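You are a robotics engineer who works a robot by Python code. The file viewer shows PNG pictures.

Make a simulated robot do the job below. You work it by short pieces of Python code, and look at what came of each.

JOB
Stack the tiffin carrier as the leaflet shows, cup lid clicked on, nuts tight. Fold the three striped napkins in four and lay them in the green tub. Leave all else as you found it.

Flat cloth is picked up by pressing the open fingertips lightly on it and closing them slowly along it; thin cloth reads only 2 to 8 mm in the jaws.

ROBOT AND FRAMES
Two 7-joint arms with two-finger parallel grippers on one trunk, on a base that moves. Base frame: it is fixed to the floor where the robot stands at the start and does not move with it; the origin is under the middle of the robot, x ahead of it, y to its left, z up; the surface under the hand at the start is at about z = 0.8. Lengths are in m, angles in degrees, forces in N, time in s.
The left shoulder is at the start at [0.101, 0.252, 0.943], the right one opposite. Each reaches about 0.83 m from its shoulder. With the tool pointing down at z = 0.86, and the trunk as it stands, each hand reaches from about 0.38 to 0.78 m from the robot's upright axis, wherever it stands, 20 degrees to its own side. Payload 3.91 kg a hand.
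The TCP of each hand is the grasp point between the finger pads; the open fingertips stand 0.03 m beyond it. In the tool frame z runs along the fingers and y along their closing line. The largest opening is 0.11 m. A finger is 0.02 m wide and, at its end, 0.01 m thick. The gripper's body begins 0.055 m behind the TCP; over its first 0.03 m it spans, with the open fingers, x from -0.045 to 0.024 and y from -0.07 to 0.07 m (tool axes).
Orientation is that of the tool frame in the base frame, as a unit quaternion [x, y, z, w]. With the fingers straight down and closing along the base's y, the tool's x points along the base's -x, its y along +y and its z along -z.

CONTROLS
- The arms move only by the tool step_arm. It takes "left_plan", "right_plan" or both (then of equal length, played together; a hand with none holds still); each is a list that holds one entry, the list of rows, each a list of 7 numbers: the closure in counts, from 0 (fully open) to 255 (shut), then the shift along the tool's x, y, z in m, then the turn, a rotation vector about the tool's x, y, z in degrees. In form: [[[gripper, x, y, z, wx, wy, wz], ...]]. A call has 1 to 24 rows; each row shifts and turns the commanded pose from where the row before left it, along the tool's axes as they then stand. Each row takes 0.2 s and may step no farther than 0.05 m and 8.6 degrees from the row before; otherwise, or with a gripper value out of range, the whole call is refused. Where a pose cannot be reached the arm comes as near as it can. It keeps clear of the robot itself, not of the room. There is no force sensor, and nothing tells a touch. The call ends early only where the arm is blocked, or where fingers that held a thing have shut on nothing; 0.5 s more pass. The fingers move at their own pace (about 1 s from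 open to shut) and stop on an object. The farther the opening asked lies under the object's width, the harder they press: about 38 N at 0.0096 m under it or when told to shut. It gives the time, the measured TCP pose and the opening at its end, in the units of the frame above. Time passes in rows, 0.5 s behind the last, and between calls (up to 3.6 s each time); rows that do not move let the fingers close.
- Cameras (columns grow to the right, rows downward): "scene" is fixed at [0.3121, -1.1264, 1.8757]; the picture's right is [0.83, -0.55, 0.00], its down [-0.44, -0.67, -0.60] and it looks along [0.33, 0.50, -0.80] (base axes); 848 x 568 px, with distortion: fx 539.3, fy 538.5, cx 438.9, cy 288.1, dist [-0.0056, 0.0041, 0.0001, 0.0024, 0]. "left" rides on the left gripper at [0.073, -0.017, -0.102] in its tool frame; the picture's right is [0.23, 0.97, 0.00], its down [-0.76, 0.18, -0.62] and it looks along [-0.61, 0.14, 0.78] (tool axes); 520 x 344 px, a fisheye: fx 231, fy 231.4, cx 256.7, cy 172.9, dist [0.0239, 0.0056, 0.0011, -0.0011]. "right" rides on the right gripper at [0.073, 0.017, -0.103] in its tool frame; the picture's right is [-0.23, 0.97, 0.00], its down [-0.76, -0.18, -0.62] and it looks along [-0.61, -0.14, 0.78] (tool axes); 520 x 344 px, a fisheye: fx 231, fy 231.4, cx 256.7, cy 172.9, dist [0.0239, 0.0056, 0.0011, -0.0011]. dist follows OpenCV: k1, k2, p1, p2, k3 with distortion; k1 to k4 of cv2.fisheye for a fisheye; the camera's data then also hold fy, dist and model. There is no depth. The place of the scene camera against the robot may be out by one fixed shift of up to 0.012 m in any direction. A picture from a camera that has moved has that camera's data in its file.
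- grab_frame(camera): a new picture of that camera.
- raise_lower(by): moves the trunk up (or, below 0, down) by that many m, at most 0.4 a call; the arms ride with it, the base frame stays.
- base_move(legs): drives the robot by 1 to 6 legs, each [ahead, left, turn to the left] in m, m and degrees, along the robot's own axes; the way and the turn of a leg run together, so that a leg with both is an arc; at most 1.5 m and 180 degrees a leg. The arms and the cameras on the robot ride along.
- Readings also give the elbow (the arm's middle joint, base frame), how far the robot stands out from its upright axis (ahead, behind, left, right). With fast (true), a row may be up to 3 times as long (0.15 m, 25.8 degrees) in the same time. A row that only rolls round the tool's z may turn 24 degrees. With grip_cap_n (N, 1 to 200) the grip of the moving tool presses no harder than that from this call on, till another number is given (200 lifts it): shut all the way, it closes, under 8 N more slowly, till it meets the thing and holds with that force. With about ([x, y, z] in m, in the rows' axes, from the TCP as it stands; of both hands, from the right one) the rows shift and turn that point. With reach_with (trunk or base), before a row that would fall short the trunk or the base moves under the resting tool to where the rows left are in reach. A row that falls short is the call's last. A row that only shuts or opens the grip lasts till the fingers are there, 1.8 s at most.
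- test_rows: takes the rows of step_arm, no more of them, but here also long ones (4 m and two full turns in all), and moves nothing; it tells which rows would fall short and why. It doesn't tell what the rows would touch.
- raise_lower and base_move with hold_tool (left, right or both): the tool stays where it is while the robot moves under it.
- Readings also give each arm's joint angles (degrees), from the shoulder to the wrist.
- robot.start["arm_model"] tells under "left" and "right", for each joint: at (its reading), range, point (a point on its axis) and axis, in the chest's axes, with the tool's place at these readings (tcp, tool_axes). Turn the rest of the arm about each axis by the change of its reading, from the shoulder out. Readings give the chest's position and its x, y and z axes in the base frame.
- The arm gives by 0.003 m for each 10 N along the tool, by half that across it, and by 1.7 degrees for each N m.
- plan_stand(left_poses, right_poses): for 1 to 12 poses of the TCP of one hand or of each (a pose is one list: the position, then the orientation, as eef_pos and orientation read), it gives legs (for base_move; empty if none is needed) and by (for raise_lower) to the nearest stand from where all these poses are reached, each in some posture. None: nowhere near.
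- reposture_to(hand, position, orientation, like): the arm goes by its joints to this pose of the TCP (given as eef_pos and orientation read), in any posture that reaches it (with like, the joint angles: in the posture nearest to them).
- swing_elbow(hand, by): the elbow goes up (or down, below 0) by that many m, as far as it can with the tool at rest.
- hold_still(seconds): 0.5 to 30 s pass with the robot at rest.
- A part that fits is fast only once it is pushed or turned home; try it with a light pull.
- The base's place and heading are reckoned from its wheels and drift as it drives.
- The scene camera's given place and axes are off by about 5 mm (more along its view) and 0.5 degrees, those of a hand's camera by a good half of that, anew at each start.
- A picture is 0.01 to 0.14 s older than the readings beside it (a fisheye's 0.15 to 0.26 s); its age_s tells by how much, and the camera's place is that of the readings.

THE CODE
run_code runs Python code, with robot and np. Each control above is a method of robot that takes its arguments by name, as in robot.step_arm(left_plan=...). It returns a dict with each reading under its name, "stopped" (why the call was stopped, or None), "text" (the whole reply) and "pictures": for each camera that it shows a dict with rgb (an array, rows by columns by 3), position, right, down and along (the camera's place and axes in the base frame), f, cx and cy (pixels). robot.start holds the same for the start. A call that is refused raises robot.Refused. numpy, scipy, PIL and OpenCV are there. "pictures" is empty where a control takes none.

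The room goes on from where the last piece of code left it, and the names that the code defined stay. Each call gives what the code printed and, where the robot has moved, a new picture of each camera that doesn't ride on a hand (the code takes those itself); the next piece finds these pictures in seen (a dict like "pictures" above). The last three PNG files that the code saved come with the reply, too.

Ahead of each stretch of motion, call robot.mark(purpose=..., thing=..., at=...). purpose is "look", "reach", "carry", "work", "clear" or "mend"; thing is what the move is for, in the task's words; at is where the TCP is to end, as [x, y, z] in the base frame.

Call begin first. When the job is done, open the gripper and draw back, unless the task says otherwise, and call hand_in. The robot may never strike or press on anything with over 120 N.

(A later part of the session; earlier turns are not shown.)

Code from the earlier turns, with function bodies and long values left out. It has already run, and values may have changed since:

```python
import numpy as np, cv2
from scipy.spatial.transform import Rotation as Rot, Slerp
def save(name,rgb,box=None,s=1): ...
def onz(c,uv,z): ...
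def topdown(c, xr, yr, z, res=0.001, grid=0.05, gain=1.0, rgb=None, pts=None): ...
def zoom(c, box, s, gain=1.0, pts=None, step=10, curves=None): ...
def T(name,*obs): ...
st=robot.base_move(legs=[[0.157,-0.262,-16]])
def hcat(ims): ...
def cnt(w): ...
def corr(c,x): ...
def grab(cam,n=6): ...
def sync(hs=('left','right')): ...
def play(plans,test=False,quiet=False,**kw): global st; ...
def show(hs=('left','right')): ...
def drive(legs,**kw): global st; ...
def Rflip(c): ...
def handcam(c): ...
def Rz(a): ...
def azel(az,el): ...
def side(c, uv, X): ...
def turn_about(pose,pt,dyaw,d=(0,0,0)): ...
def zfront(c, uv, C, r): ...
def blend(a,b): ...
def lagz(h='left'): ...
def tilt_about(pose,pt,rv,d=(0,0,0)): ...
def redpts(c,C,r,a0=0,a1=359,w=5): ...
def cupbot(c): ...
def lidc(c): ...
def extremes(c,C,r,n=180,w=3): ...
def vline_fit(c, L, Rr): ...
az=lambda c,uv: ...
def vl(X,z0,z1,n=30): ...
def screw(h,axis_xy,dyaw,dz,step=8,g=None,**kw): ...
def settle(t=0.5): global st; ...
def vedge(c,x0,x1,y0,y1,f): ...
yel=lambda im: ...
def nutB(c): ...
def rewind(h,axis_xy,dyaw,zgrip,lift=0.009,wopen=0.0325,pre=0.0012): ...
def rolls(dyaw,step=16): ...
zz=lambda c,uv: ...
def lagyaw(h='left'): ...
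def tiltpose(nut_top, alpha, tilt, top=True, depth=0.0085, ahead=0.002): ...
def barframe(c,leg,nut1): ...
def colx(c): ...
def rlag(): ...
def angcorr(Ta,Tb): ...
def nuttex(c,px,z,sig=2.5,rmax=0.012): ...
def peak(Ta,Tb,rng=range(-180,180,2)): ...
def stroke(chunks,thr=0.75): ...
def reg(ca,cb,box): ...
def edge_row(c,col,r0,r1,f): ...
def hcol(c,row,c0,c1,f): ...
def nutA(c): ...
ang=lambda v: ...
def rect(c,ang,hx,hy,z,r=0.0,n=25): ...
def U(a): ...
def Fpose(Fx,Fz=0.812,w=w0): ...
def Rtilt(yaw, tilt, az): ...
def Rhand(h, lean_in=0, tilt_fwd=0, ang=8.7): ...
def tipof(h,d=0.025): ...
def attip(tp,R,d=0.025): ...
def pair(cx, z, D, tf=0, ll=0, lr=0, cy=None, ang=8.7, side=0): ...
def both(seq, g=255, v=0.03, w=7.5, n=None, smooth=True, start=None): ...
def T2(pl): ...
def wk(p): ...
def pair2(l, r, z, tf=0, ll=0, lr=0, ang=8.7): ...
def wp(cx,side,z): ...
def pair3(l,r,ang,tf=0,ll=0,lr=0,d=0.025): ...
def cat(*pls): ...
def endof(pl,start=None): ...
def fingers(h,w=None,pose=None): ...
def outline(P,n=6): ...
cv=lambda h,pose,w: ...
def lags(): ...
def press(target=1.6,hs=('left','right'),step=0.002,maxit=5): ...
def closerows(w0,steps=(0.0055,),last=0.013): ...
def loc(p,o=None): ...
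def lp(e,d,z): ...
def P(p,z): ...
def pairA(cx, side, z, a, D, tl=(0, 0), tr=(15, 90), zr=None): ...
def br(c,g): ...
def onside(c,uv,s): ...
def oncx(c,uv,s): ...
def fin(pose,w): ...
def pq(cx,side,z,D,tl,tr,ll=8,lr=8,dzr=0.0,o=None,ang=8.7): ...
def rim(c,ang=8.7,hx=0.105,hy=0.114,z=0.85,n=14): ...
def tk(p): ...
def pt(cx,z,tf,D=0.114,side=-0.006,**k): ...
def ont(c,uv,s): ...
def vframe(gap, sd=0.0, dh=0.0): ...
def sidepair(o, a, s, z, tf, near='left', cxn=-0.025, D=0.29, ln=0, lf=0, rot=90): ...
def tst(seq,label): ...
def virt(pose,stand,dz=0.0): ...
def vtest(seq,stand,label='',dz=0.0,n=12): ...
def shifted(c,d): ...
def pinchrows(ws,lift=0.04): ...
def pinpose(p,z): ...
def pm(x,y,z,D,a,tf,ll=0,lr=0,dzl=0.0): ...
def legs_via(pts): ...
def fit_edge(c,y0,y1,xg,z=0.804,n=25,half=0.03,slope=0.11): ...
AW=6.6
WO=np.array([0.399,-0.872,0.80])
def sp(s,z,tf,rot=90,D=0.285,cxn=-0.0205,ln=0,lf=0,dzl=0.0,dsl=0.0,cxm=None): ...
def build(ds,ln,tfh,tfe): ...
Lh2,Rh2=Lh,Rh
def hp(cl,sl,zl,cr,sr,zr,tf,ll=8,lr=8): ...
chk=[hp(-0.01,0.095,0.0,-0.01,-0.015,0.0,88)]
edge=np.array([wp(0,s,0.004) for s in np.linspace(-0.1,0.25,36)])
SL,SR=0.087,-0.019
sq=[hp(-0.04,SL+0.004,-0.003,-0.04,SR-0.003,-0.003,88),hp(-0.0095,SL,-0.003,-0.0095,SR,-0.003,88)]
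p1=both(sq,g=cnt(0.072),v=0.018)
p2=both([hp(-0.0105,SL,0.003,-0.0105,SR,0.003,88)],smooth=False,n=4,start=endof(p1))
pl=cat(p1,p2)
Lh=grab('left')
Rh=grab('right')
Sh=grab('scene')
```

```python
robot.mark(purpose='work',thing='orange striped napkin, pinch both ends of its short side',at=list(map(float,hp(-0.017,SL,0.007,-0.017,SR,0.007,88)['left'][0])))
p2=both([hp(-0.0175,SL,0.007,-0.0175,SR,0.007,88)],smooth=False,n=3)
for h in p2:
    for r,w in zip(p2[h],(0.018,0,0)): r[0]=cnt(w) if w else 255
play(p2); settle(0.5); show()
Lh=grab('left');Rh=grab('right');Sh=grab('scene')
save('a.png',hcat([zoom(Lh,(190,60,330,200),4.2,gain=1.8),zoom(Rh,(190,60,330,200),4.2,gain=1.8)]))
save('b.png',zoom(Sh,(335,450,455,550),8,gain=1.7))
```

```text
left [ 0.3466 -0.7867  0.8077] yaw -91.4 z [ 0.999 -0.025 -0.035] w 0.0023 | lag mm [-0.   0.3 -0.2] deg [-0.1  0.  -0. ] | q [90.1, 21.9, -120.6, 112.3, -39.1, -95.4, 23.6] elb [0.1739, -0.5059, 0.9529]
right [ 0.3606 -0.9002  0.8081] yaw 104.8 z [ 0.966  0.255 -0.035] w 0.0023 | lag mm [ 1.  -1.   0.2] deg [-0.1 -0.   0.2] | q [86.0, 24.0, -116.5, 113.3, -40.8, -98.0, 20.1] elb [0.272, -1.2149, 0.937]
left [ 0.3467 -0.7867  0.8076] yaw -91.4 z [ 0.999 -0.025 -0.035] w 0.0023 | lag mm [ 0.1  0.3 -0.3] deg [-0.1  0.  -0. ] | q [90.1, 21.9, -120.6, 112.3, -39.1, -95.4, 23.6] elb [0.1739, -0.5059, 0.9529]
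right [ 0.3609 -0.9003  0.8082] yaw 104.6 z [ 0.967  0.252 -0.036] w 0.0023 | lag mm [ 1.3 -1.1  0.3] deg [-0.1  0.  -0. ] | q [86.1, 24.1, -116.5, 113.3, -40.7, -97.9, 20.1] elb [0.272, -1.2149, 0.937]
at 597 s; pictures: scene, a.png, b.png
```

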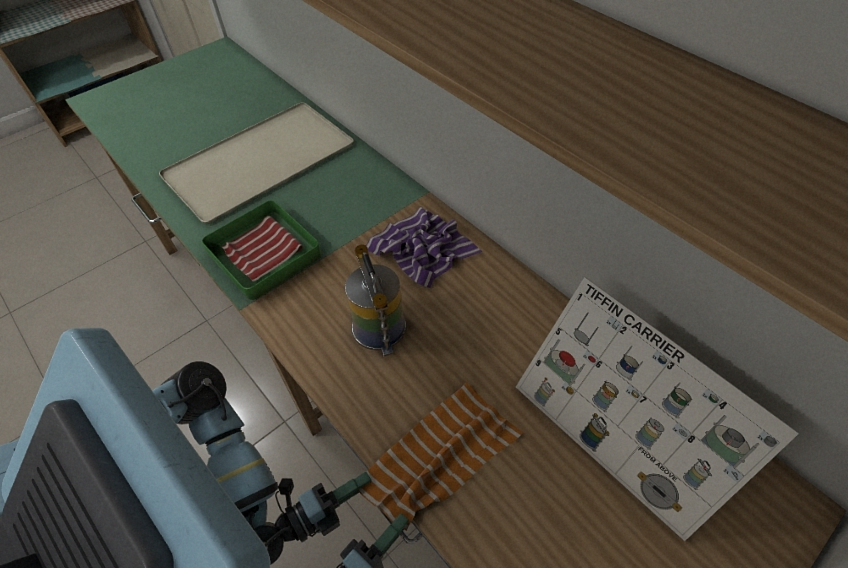

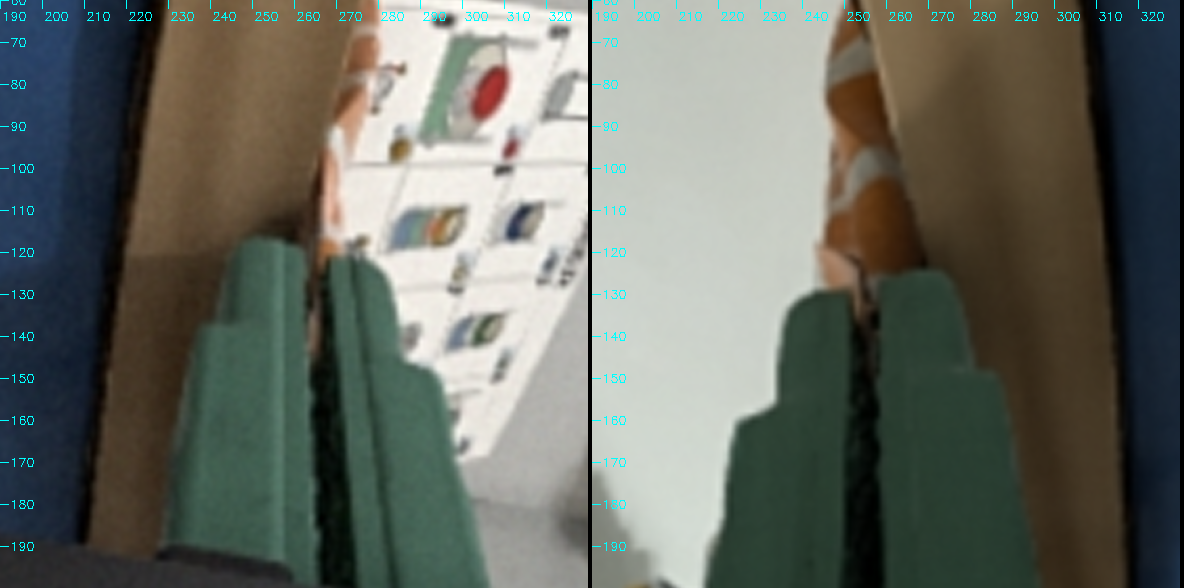

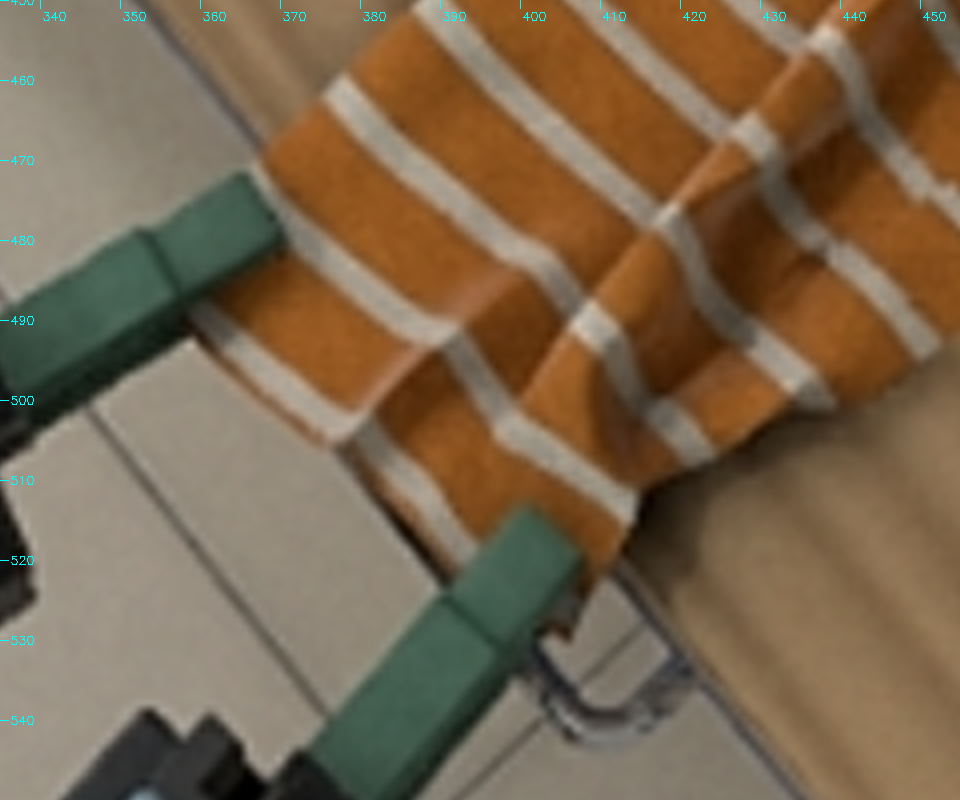

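```python
sm=(SL+SR)/2
def pw(cx,z,D,tf,side=None,**k): return pq(cx,sm if side is None else side,z,D,tf,tf,o=WO,ang=AW,**k)
sq=[pw(-0.012,0.06,0.108,72),pw(0.005,0.16,0.112,42),pw(0.015,0.27,0.114,20),pw(0.0,0.385,0.114,12)]
pl=both(sq,v=0.035)
robot.mark(purpose='carry',thing='orange striped napkin, to the green tub',at=list(map(float,sq[-1]['left'][0])))
if T2(pl):
    play(pl); settle(1.0); show()
Lh=grab('left');Rh=grab('right');Sh=grab('scene')
save('a.png',hcat([zoom(Lh,(190,0,310,200),3.5,gain=1.6),zoom(Rh,(220,0,340,200),3.5,gain=1.6)]))
```

```text
15 rows: every row is in reach
left [ 0.3832 -0.7788  1.2096] yaw -85.0 z [ 0.223 -0.111 -0.968] w 0.0023 | lag mm [ 0.2 -0.1  0.4] deg [ 0.2 -0.2  0.1] | q [142.1, 19.0, -73.5, 84.4, 102.8, -103.3, -22.5] elb [0.1981, -0.5221, 1.2538]
right [ 0.3979 -0.8993  1.21  ] yaw 98.5 z [ 0.189  0.159 -0.969] w 0.0023 | lag mm [ 1.  -0.4  0.8] deg [-0.2 -0.1  0.2] | q [143.0, 22.1, -74.5, 87.2, 103.7, -103.5, -18.5] elb [0.2979, -1.198, 1.256]
left [ 0.3832 -0.7789  1.2093] yaw -85.0 z [ 0.225 -0.109 -0.968] w 0.0023 | lag mm [ 0.2 -0.2  0.1] deg [ 0.3 -0.2  0.1] | q [142.1, 19.0, -73.5, 84.5, 102.7, -103.2, -22.5] elb [0.1981, -0.5221, 1.2538]
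right [ 0.398  -0.8995  1.2096] yaw 98.3 z [ 0.192  0.159 -0.968] w 0.0023 | lag mm [ 1.1 -0.6  0.4] deg [-0.2 -0.2  0. ] | q [143.0, 22.2, -74.4, 87.3, 103.6, -103.4, -18.4] elb [0.2979, -1.199, 1.2561]
at 602 s; pictures: scene, a.png
```

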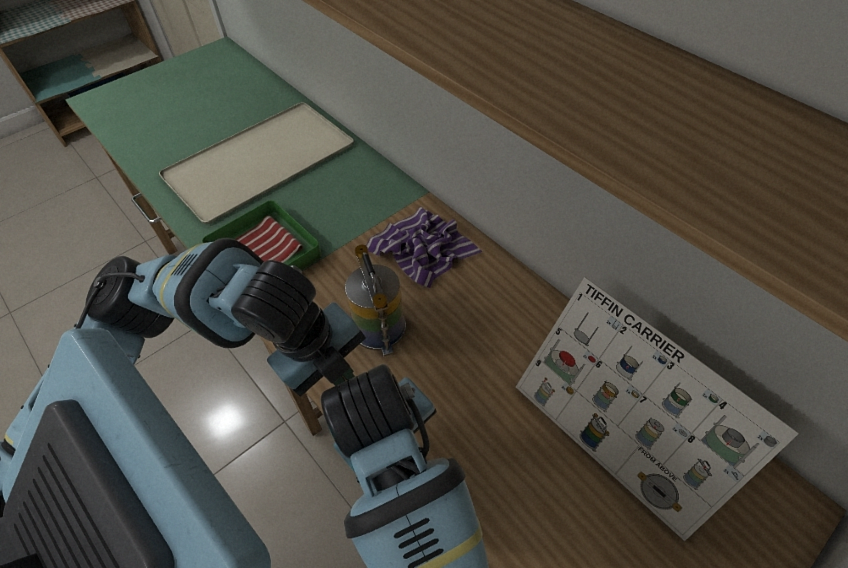

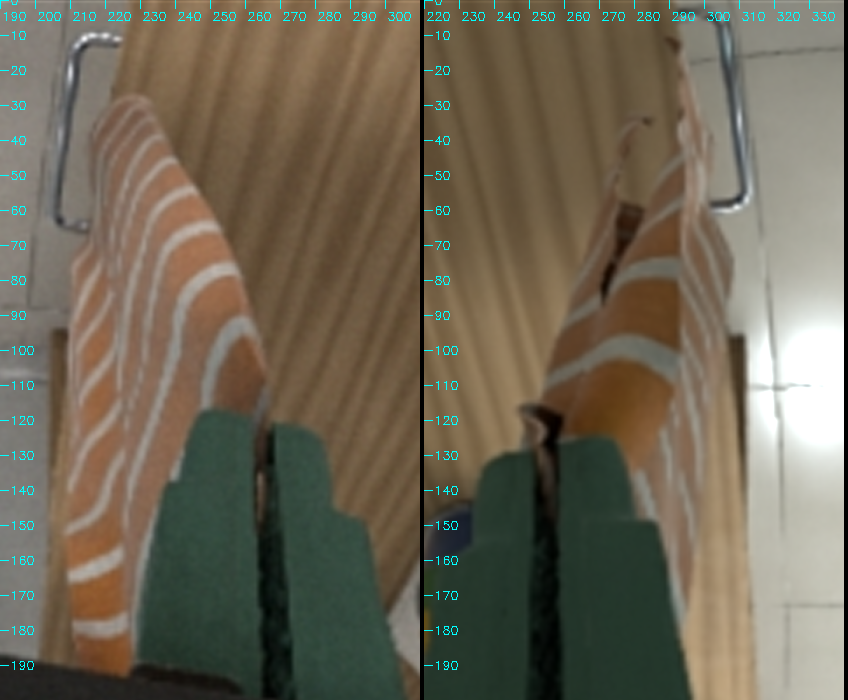

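```python
robot.mark(purpose='carry',thing='orange striped napkin, to the green tub',at=[0.36,-0.08,1.21])
drive(legs_via([(-0.13,-0.205,8.3)])); settle(1.5); sync(); show(); print(st['robot x, y, heading'])
Lh=grab('left');Sh=grab('scene');Rh=grab('right')
g0=(0.446,-0.129)
save('a.png',hcat([topdown(Lh,(0.27,0.60),(-0.28,0.05),0.853,res=0.0006,gain=1.5,pts=rim(g0,AW)),topdown(Rh,(0.27,0.60),(-0.28,0.05),0.853,res=0.0006,gain=1.5,pts=rim(g0,AW))]))
save('b.png',hcat([zoom(Lh,(190,0,310,170),4,gain=1.5),zoom(Rh,(220,0,340,170),4,gain=1.5),zoom(Sh,(165,130,265,300),4,gain=1.5)]))
```

```text
[-0.1327, -0.2117, 8.4] None
left [ 0.3569 -0.0836  1.2093] yaw -85.5 z [ 0.222 -0.119 -0.968] w 0.0023 | lag mm [0. 0. 0.] deg [0. 0. 0.] | q [141.9, 19.2, -73.3, 84.5, 102.9, -103.2, -22.4] elb [0.175, 0.176, 1.253]
right [ 0.3712 -0.2044  1.2097] yaw 97.9 z [ 0.193  0.158 -0.968] w 0.0023 | lag mm [0. 0. 0.] deg [0. 0. 0.] | q [143.0, 22.2, -74.4, 87.3, 103.6, -103.4, -18.4] elb [0.2691, -0.5031, 1.2559]
[-0.1327, -0.2116, 8.4]
at 611 s; pictures: scene, a.png, b.png
```

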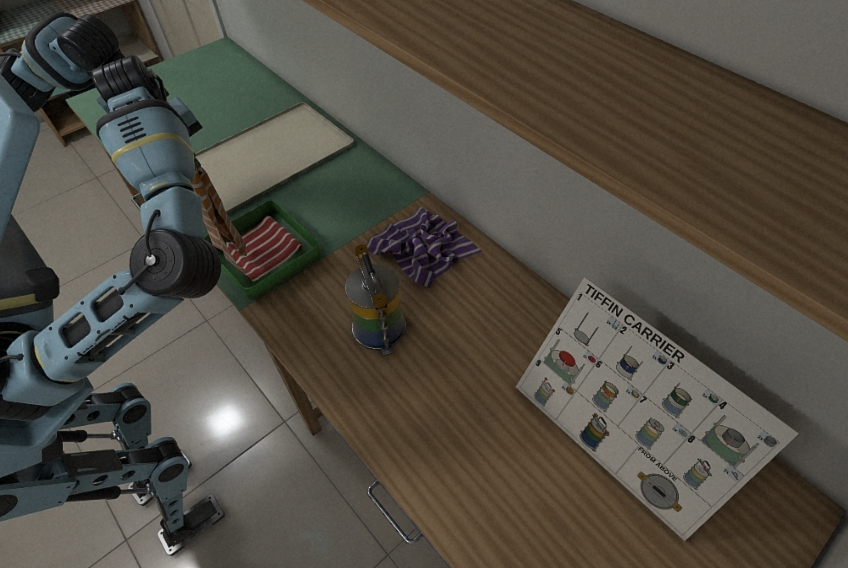

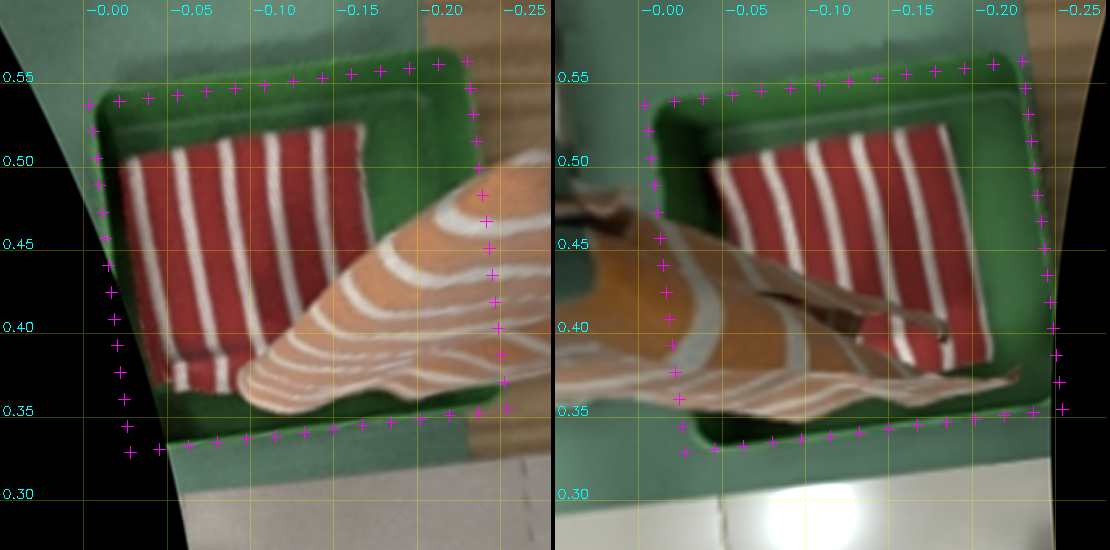

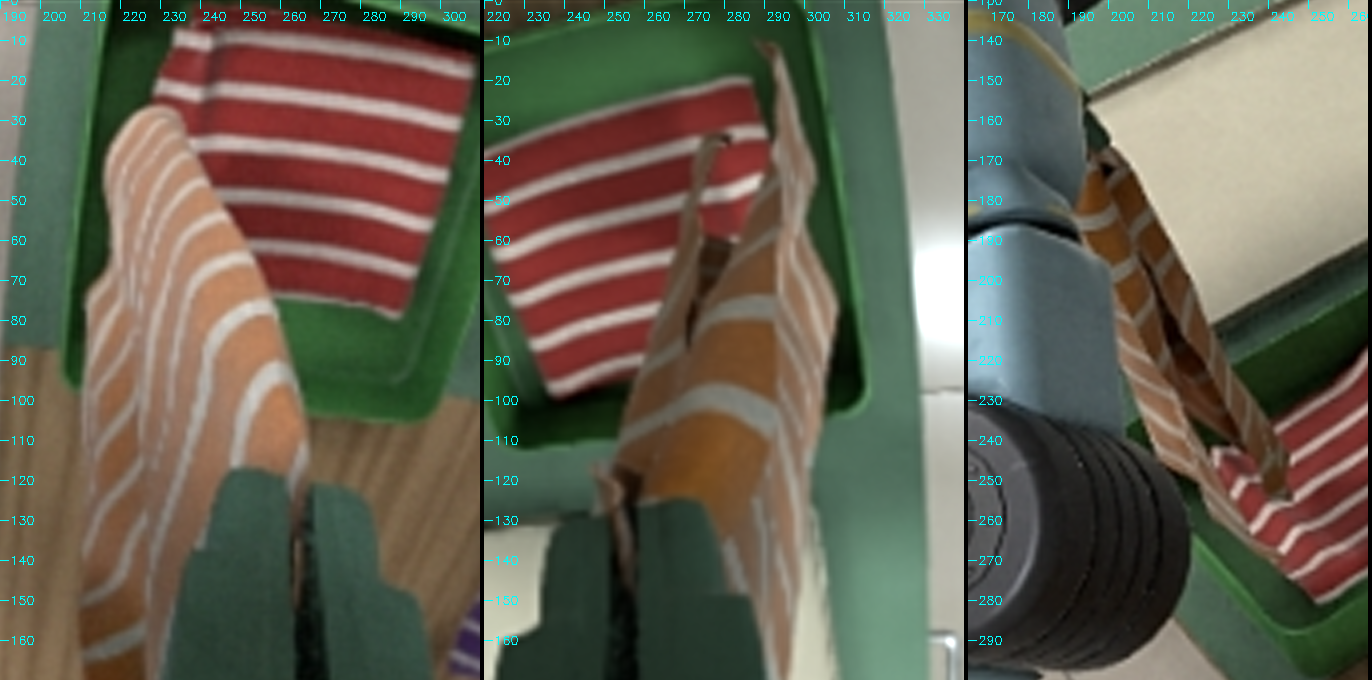

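```python
TO=np.array([0.450,-0.128,0.80]); AT=7.2
def tk(p): d=np.array(p)-TO; return np.array([d@U(AT),d@U(AT+90),d[2]]).round(4)
def pt(cx,z,tf,D=0.116,side=0.022,**k): return pq(cx,side,z,D,tf,tf,o=TO,ang=AT,**k)
print(tk(tipof('left')),tk(tipof('right')))
sq=[pt(-0.068,0.36,12),pt(-0.064,0.312,12),pt(-0.012,0.259,15),pt(0.056,0.204,18),pt(0.112,0.168,20)]
sq[0]['v']=0.011; sq[1]['v']=0.018
pl=both(sq,v=0.024)
robot.mark(purpose='work',thing='orange striped napkin, second fold inside the green tub',at=list(map(float,sq[-1]['left'][0])))
if T2(pl):
    play(pl); settle(0.7); show()
Lh=grab('left');Sh=grab('scene');Rh=grab('right')
save('a.png',hcat([br(Lh,1.5),br(Rh,1.5)]))
save('b.png',hcat([topdown(Lh,(0.30,0.60),(-0.27,0.03),0.822,res=0.0006,gain=1.5),topdown(Rh,(0.30,0.60),(-0.27,0.03),0.822,res=0.0006,gain=1.5)]))
save('c.png',zoom(Sh,(200,170,340,310),6,gain=1.5))
```

```text
[-0.0817  0.0521  0.3851] [-0.0825 -0.0626  0.3855]
18 rows: every row is in reach
left [ 0.5419 -0.0331  0.9902] yaw -85.6 z [ 0.355 -0.096 -0.93 ] w 0.0023 | lag mm [-0.4 -0.9 -1.1] deg [-0.  -0.1 -0. ] | q [119.9, 13.6, -83.5, 59.9, 79.6, -76.8, -45.9] elb [0.2149, 0.1489, 1.1319]
right [ 0.5575 -0.154   0.9907] yaw 100.1 z [ 0.315  0.183 -0.931] w 0.0023 | lag mm [-0.2  0.2 -0.6] deg [0.1 0.2 0.2] | q [120.8, 9.9, -85.1, 57.6, 79.8, -76.6, -41.9] elb [0.303, -0.426, 1.1371]
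left [ 0.5418 -0.033   0.9903] yaw -85.6 z [ 0.355 -0.096 -0.93 ] w 0.0023 | lag mm [-0.5 -0.8 -1. ] deg [-0.  -0.1 -0. ] | q [119.9, 13.7, -83.5, 60.0, 79.6, -76.8, -45.9] elb [0.2149, 0.1489, 1.1319]
right [ 0.5574 -0.1541  0.9907] yaw 100.1 z [ 0.315  0.183 -0.931] w 0.0023 | lag mm [-0.3  0.1 -0.6] deg [0.1 0.2 0.2] | q [120.8, 10.0, -85.1, 57.7, 79.8, -76.6, -41.8] elb [0.303, -0.426, 1.1371]
at 615 s; pictures: scene, a.png, b.png, c.png
```

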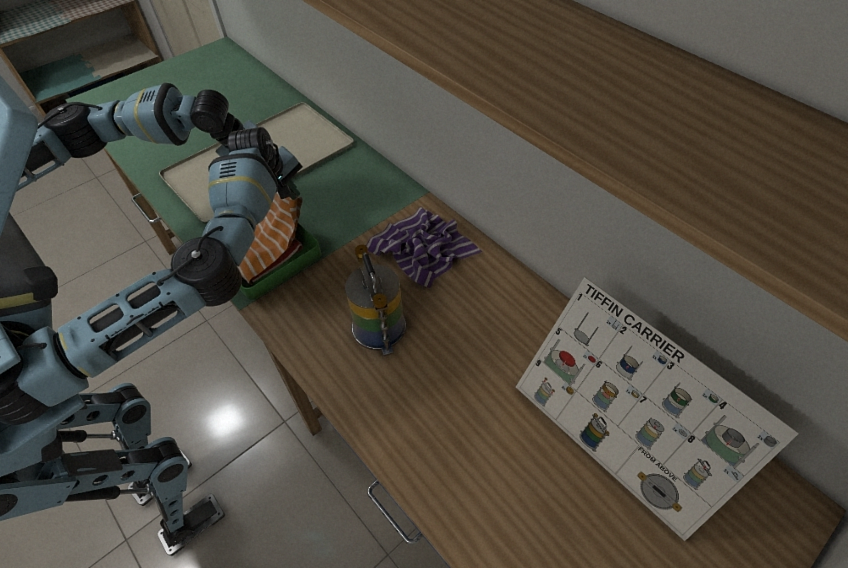

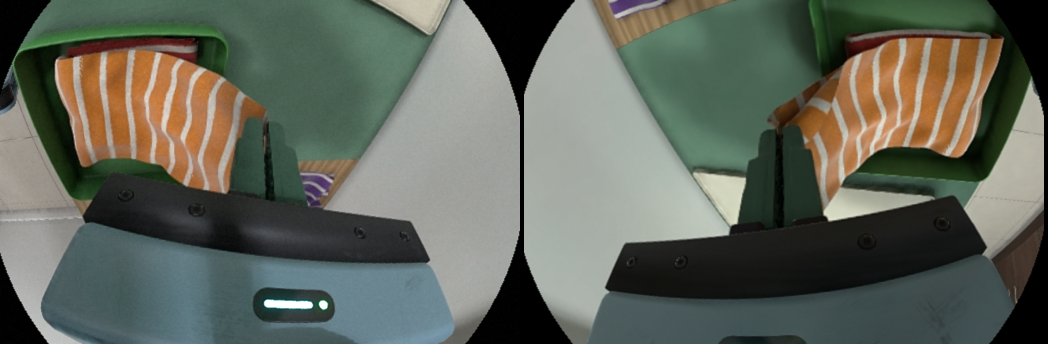

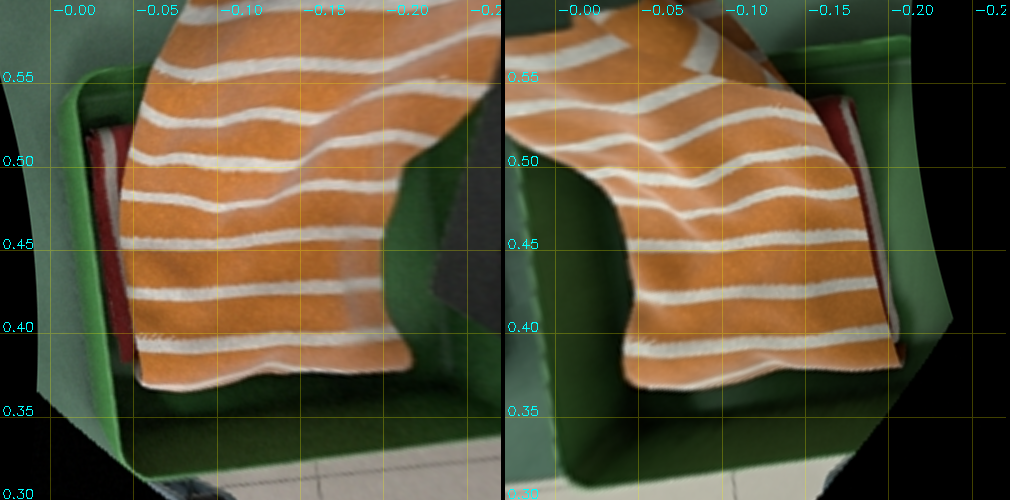

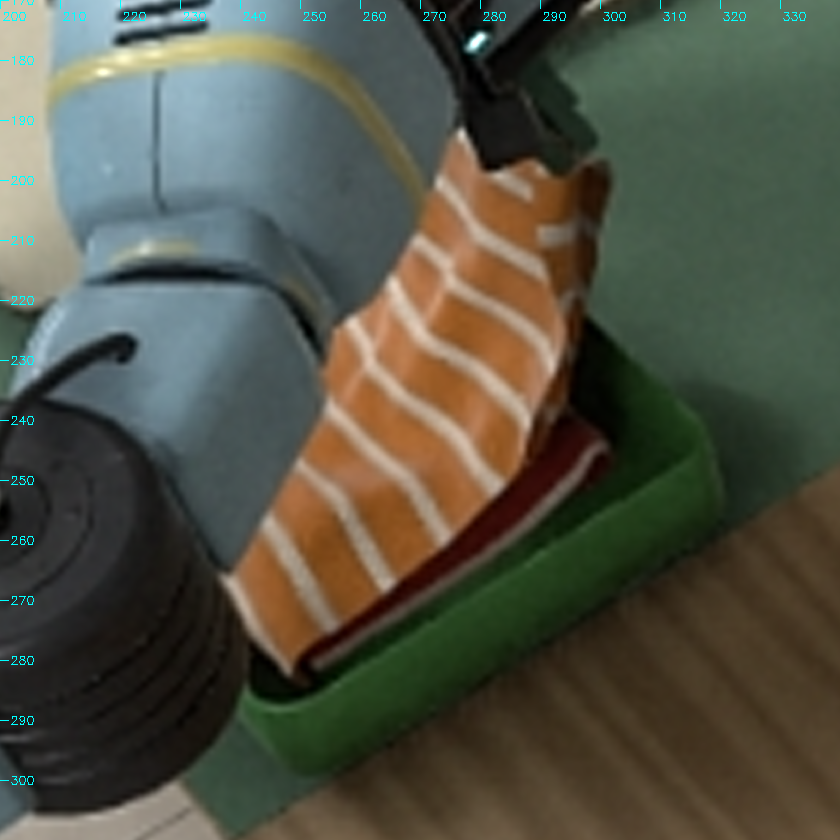

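```python
print(tk(T('hem L',(Lh,(56,62)),(Rh,(434,157)))),tk(T('hem R',(Lh,(85,166.5)),(Rh,(478,38)))))
save('a.png',hcat([zoom(Lh,(40,30,270,200),2.7,gain=1.5),zoom(Rh,(240,20,490,200),2.55,gain=1.5)]))
```

```text
hem L [ 0.3774 -0.0522  0.8342] [array([ 2.3, -0.8]), array([1.7, 0.7])]
hem R [ 0.3874 -0.2084  0.8305] [array([-0.3,  0.2]), array([-0.6, -0.2])]
[-0.0626  0.0843  0.0342] [-0.0722 -0.0719  0.0305]
at 615 s; pictures: a.png
```

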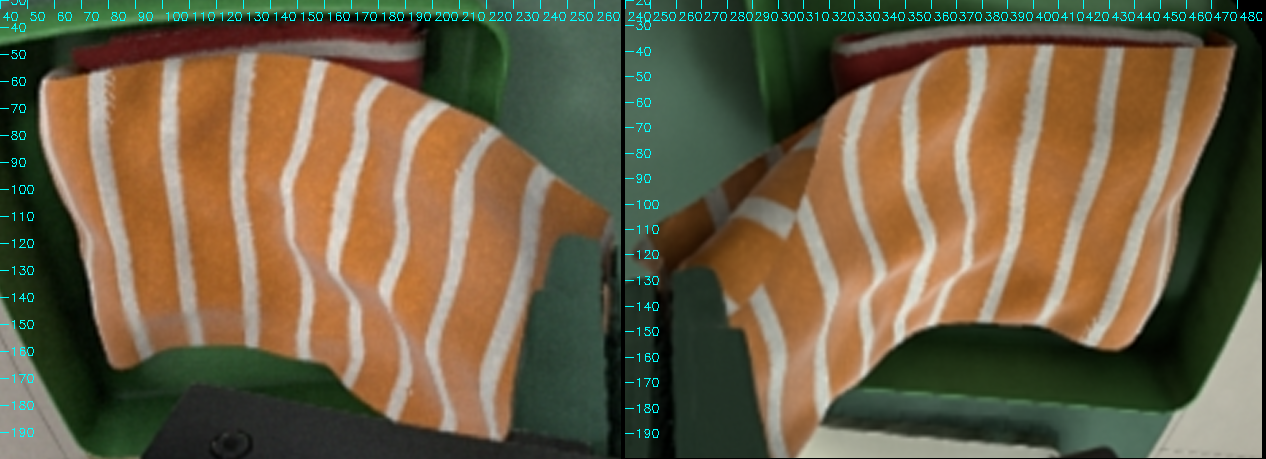

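```python
sq=[pt(0.155,0.166,26,side=0.018)]
pl=both(sq,v=0.012)
if T2(pl):
    play(pl); settle(0.6); show()
Lh=grab('left');Sh=grab('scene');Rh=grab('right')
save('a.png',hcat([zoom(Lh,(30,30,270,200),2.55,gain=1.5),zoom(Rh,(240,20,490,200),2.45,gain=1.5)]))
save('b.png',hcat([topdown(Lh,(0.30,0.60),(-0.27,0.03),0.826,res=0.0006,gain=1.5),topdown(Rh,(0.30,0.60),(-0.27,0.03),0.826,res=0.0006,gain=1.5)]))
save('c.png',zoom(Sh,(200,170,340,310),6,gain=1.5))
```

```text
6 rows: every row is in reach
left [ 0.5824 -0.0317  0.9874] yaw -86.5 z [ 0.447 -0.087 -0.89 ] w 0.0023 | lag mm [-0.6 -0.6 -0.9] deg [-0.1  0.1 -0.2] | q [119.0, 8.7, -83.1, 49.3, 76.1, -70.6, -51.6] elb [0.2222, 0.121, 1.128]
right [ 0.598  -0.1527  0.9879] yaw 101.0 z [ 0.414  0.194 -0.889] w 0.0023 | lag mm [-0.5  0.4 -0.4] deg [-0.  -0.1  0.3] | q [119.9, 6.5, -85.0, 48.4, 75.9, -70.4, -47.5] elb [0.3009, -0.4061, 1.1321]
left [ 0.5824 -0.0318  0.9872] yaw -86.5 z [ 0.447 -0.087 -0.89 ] w 0.0023 | lag mm [-0.6 -0.7 -1.1] deg [-0.1  0.1 -0.2] | q [119.0, 8.8, -83.1, 49.3, 76.1, -70.6, -51.6] elb [0.2222, 0.121, 1.128]
right [ 0.598  -0.1527  0.9878] yaw 101.0 z [ 0.414  0.194 -0.889] w 0.0023 | lag mm [-0.5  0.4 -0.5] deg [-0.  -0.1  0.3] | q [119.9, 6.5, -85.0, 48.4, 75.9, -70.4, -47.5] elb [0.3009, -0.4061, 1.1321]
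at 618 s; pictures: scene, a.png, b.png, c.png
```

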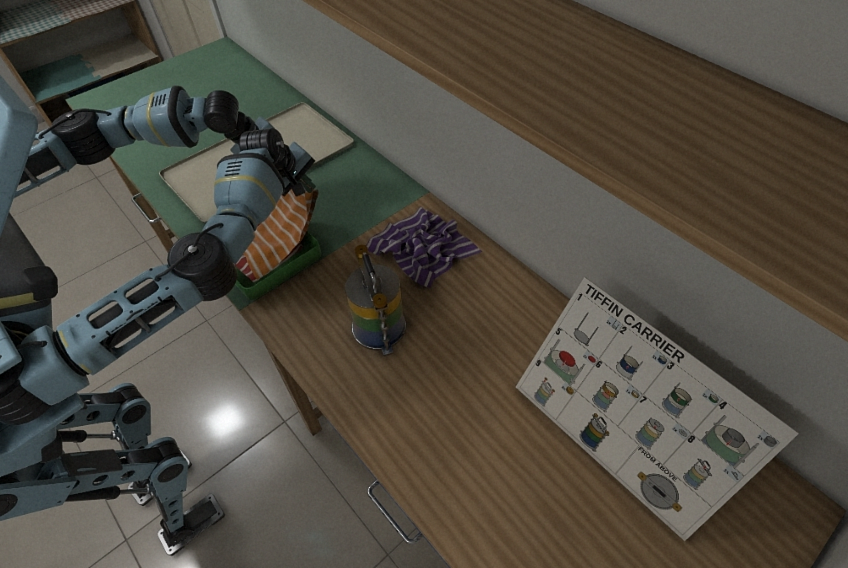

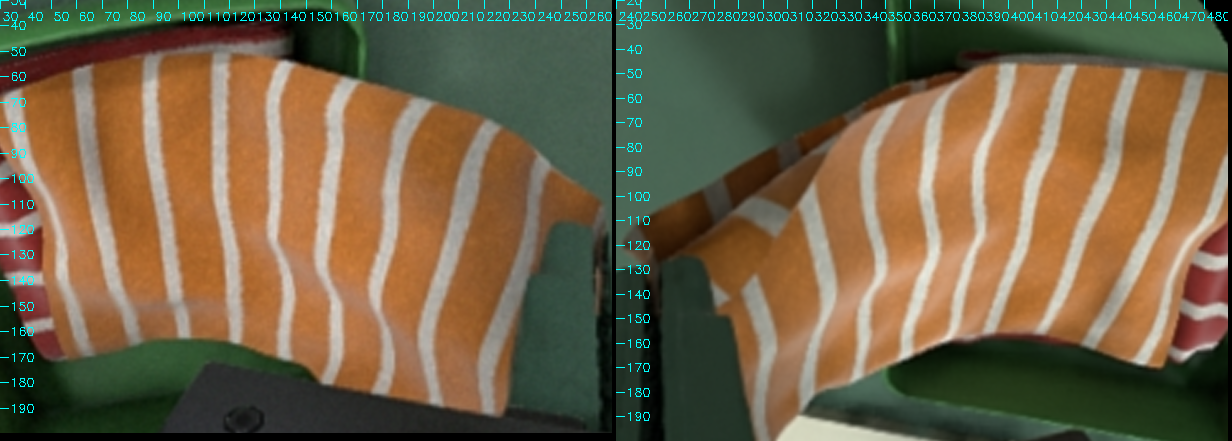

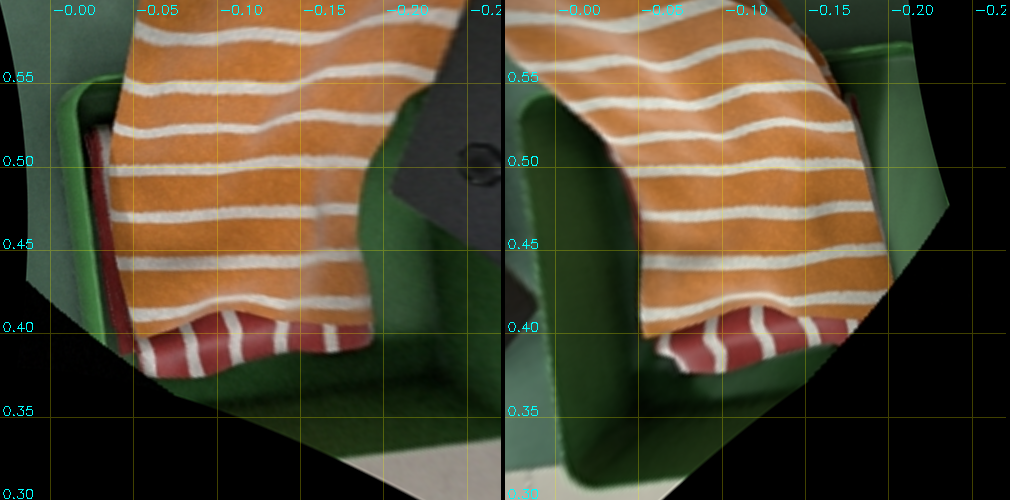

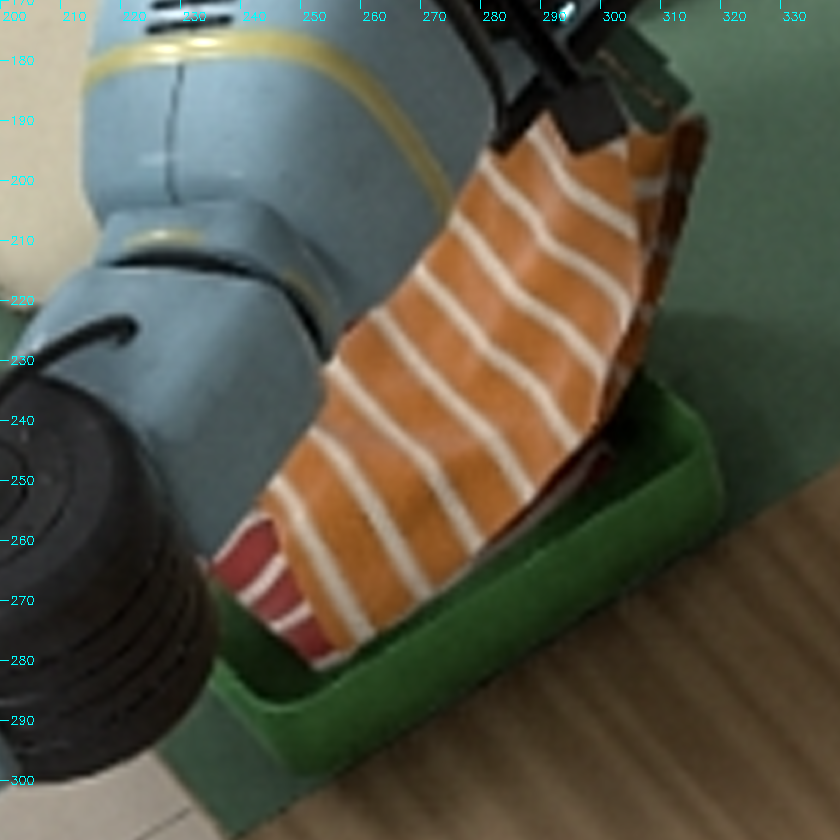

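```python
sq=[pt(0.11,0.156,25,side=0.016),pt(0.055,0.149,26,side=0.014),pt(0.004,0.117,29,side=0.013),pt(-0.022,0.082,33,side=0.013),pt(-0.030,0.055,35,side=0.013)]
sq[-1]['v']=0.014
pl=both(sq,v=0.022)
robot.mark(purpose='work',thing='orange striped napkin, second fold inside the green tub',at=list(map(float,sq[-1]['left'][0])))
if T2(pl):
    play(pl); settle(0.5); show()
Lh=grab('left');Sh=grab('scene');Rh=grab('right')
save('a.png',hcat([zoom(Lh,(170,60,400,220),2.6,gain=1.7),zoom(Rh,(130,60,360,220),2.6,gain=1.7)]))
save('b.png',zoom(Sh,(220,190,330,305),8,gain=1.5))
```

```text
14 rows: every row is in reach
left [ 0.3963 -0.06    0.875 ] yaw -87.2 z [ 0.577 -0.067 -0.814] w 0.0023 | lag mm [-0.5 -0.4 -0.3] deg [-0.1  0.3  0.1] | q [110.0, 30.3, -95.4, 111.1, 45.3, -71.5, -4.2] elb [0.171, 0.236, 1.069]
right [ 0.4123 -0.1816  0.8755] yaw 101.8 z [ 0.544  0.211 -0.812] w 0.0023 | lag mm [0.1 0.  0.2] deg [0.1 0.1 0. ] | q [113.4, 27.0, -99.3, 110.2, 45.9, -71.7, 1.8] elb [0.2932, -0.525, 1.084]
left [ 0.3963 -0.0601  0.875 ] yaw -87.2 z [ 0.577 -0.067 -0.814] w 0.0023 | lag mm [-0.5 -0.5 -0.3] deg [-0.1  0.3  0.1] | q [110.0, 30.3, -95.4, 111.1, 45.4, -71.5, -4.2] elb [0.171, 0.236, 1.069]
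right [ 0.4123 -0.1815  0.8756] yaw 101.9 z [ 0.543  0.213 -0.813] w 0.0023 | lag mm [0.1 0.1 0.3] deg [0.2 0.2 0.1] | q [113.4, 27.0, -99.3, 110.2, 46.0, -71.7, 1.8] elb [0.2941, -0.5248, 1.0842]
at 621 s; pictures: scene, a.png, b.png
```

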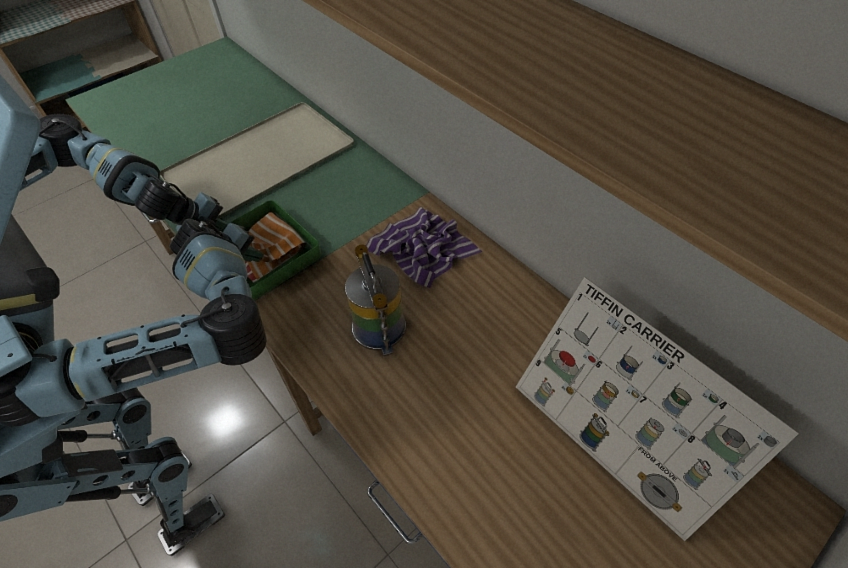

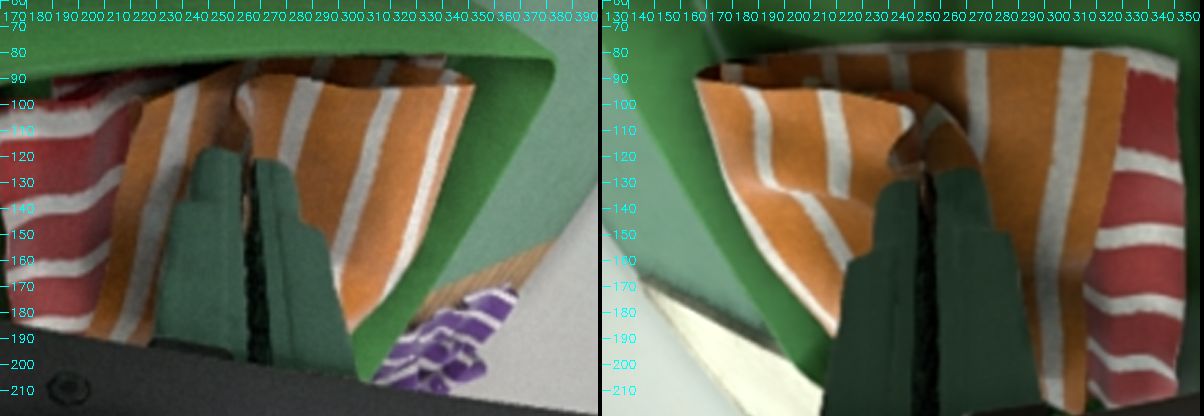

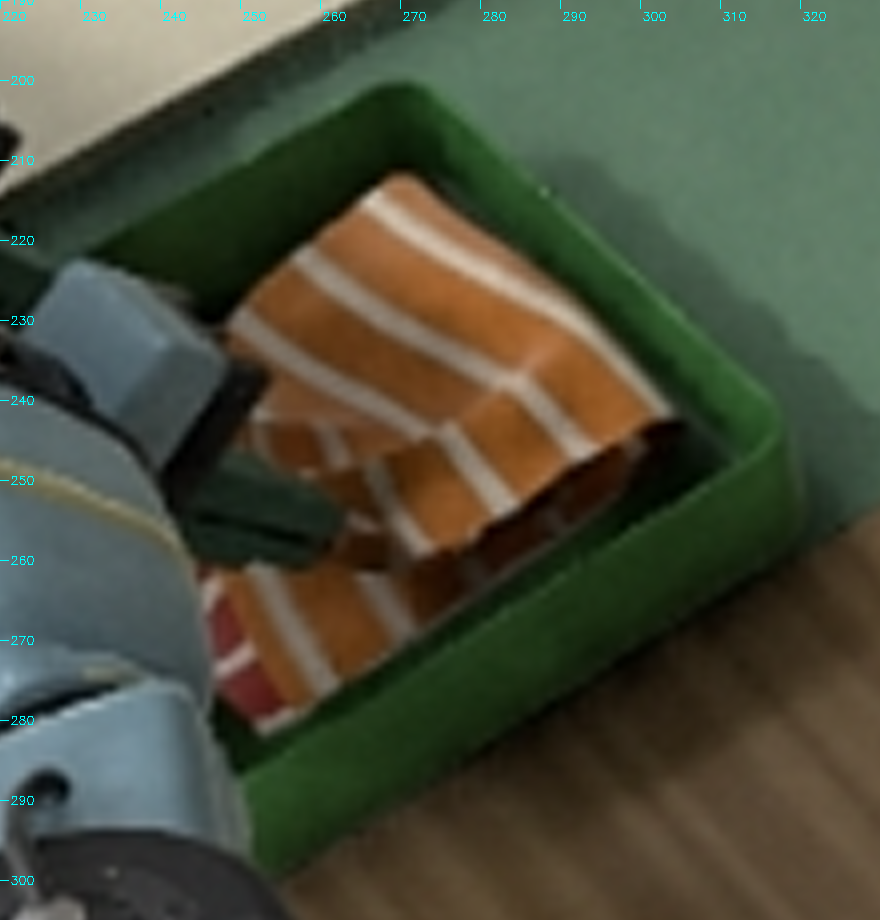

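```python
s0=pt(-0.037,0.053,36,side=0.011,D=0.118)
p0=both([s0],g=255,v=0.004,smooth=False,n=2)
s1=pt(-0.038,0.054,36,side=0.011,D=0.118)
p1=both([s1],g=cnt(0.02),smooth=False,n=3,start=endof(p0))
sq=[pt(-0.055,0.085,34,side=0.011,D=0.122),pt(-0.05,0.14,28,side=0.008,D=0.14),pt(0.01,0.20,20,side=0.0,D=0.17)]
sq[0]['v']=0.015
p2=both(sq,g=cnt(0.02),v=0.035,start=endof(p1))
pl=cat(p0,p1,p2)
robot.mark(purpose='clear',thing='orange striped napkin',at=list(map(float,sq[-1]['left'][0])))
if T2(pl):
    play(pl); settle(0.5); show()
Lh=grab('left');Sh=grab('scene');Rh=grab('right')
save('a.png',hcat([br(Lh,1.5),br(Rh,1.5)]))
save('b.png',hcat([topdown(Lh,(0.30,0.60),(-0.27,0.03),0.83,res=0.0006,gain=1.5),topdown(Rh,(0.30,0.60),(-0.27,0.03),0.83,res=0.0006,gain=1.5)]))
save('c.png',zoom(Sh,(220,190,330,305),8,gain=1.5))
```

```text
14 rows: every row is in reach
left [ 0.4296 -0.0424  1.0217] yaw -85.8 z [ 0.371 -0.098 -0.923] w 0.0201 | lag mm [-1.1 -0.1 -0.1] deg [-0.3 -0.1 -0.1] | q [124.4, 27.8, -84.2, 95.3, 80.1, -82.0, -24.6] elb [0.1798, 0.2229, 1.1512]
right [ 0.453  -0.2198  1.0227] yaw 100.1 z [ 0.337  0.181 -0.924] w 0.0205 | lag mm [-0.1  0.   0.9] deg [-0.1 -0.1 -0. ] | q [126.3, 30.2, -86.5, 97.3, 81.0, -81.3, -22.2] elb [0.287, -0.5428, 1.1603]
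left [ 0.43   -0.0426  1.0216] yaw -85.8 z [ 0.368 -0.093 -0.925] w 0.0201 | lag mm [-0.7 -0.3 -0.2] deg [ 0.1  0.1 -0.1] | q [124.5, 27.5, -84.3, 94.9, 80.2, -82.2, -24.7] elb [0.1809, 0.222, 1.152]
right [ 0.4528 -0.2199  1.0223] yaw 100.0 z [ 0.34   0.181 -0.923] w 0.0205 | lag mm [-0.3 -0.1  0.5] deg [-0.  -0.3 -0.1] | q [126.3, 30.2, -86.6, 97.4, 80.9, -81.2, -22.0] elb [0.287, -0.543, 1.159]
at 625 s; pictures: scene, a.png, b.png, c.png
```

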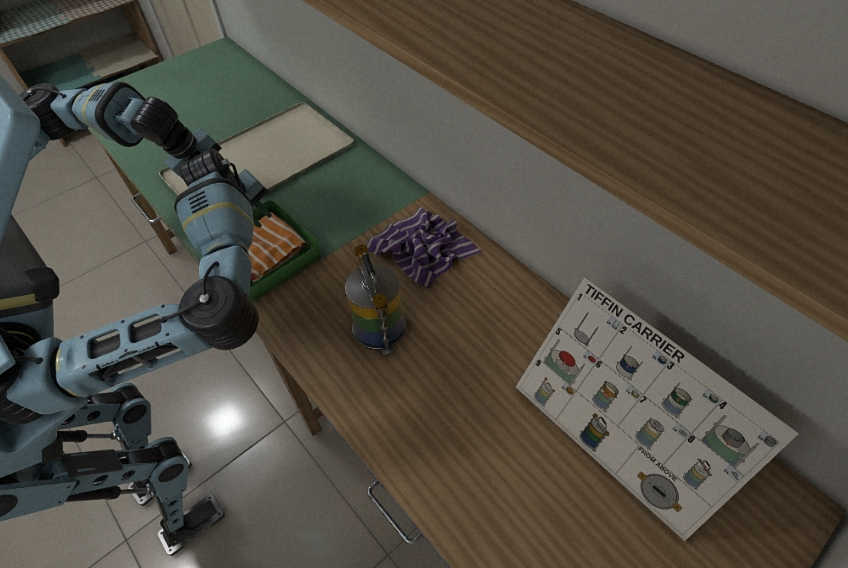

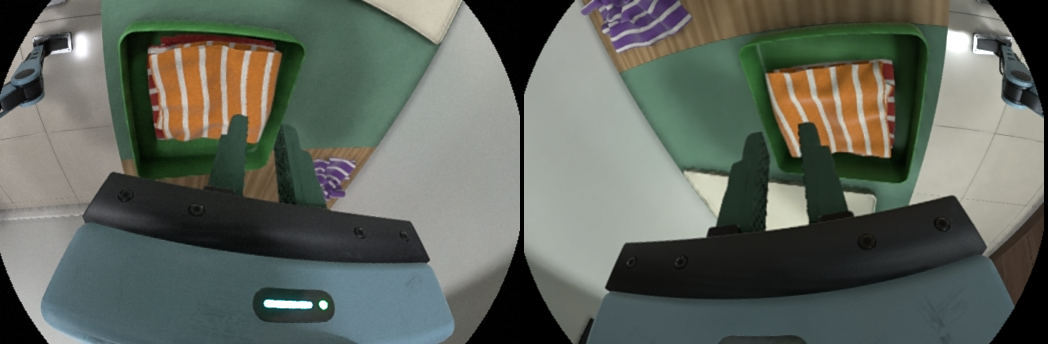

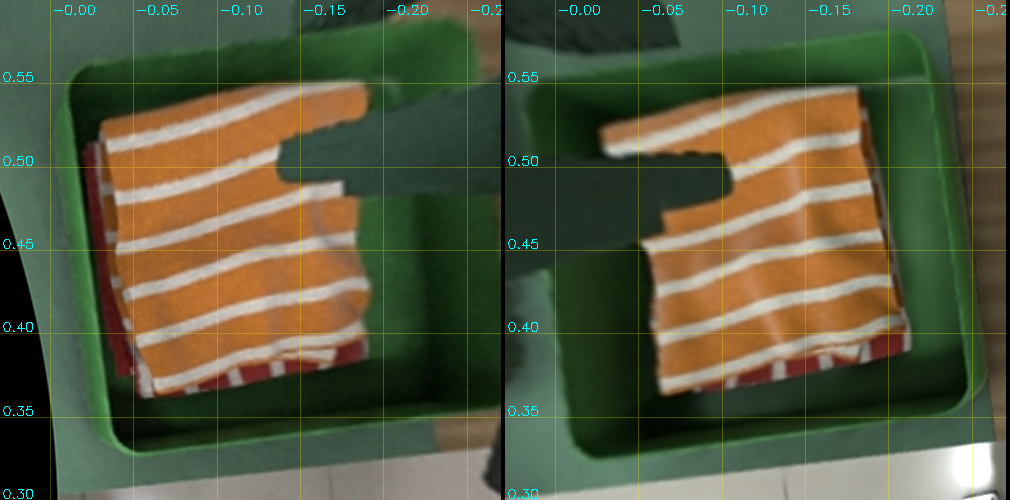

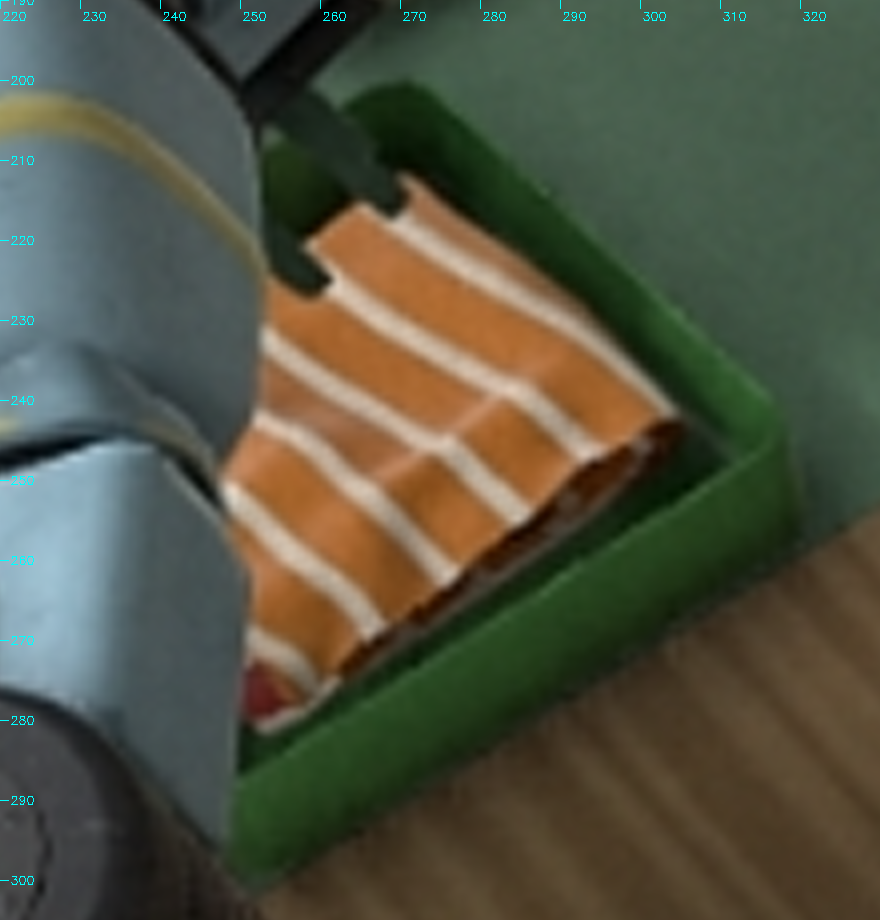

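```python
# scene -> present odometry, tied to the tub (pre-drift centre and angle)
def s2o(p):
    d=np.array(p)-np.array([0.4285,-0.105,0]); return Rot.from_euler('z',AT-8.7,degrees=True).apply(d)+np.array([TO[0],TO[1],0.004])
save('a.png',zoom(Sh,(355,195,495,300),8,gain=1.6))
save('b.png',hcat([topdown(Sh,(0.60,0.96),(-0.50,-0.14),0.803,res=0.0006,gain=1.6),topdown(Rh,(0.62,0.98),(-0.52,-0.16),0.808,res=0.0006,gain=1.6)]))
for uv in ((367.5,247),(428,288),(481,251),(422,208)): print(s2o(onz(Sh,uv,0.802)))
print('tiffin nuts',s2o([0.585,-0.394,1.04]),s2o([0.553,-0.533,1.04]),'leg',s2o([0.356,-0.243,0]))
```

```text
[ 0.69476182 -0.26140814  0.806     ]
[ 0.74942444 -0.46602197  0.806     ]
[ 0.93246945 -0.44494258  0.806     ]
[ 0.89449398 -0.22299016  0.806     ]
tiffin nuts [ 0.59888123 -0.42099766  1.044     ] [ 0.5632536  -0.55911237  1.044     ] leg [ 0.37391243 -0.26405488  0.004     ]
at 625 s; pictures: a.png, b.png
```

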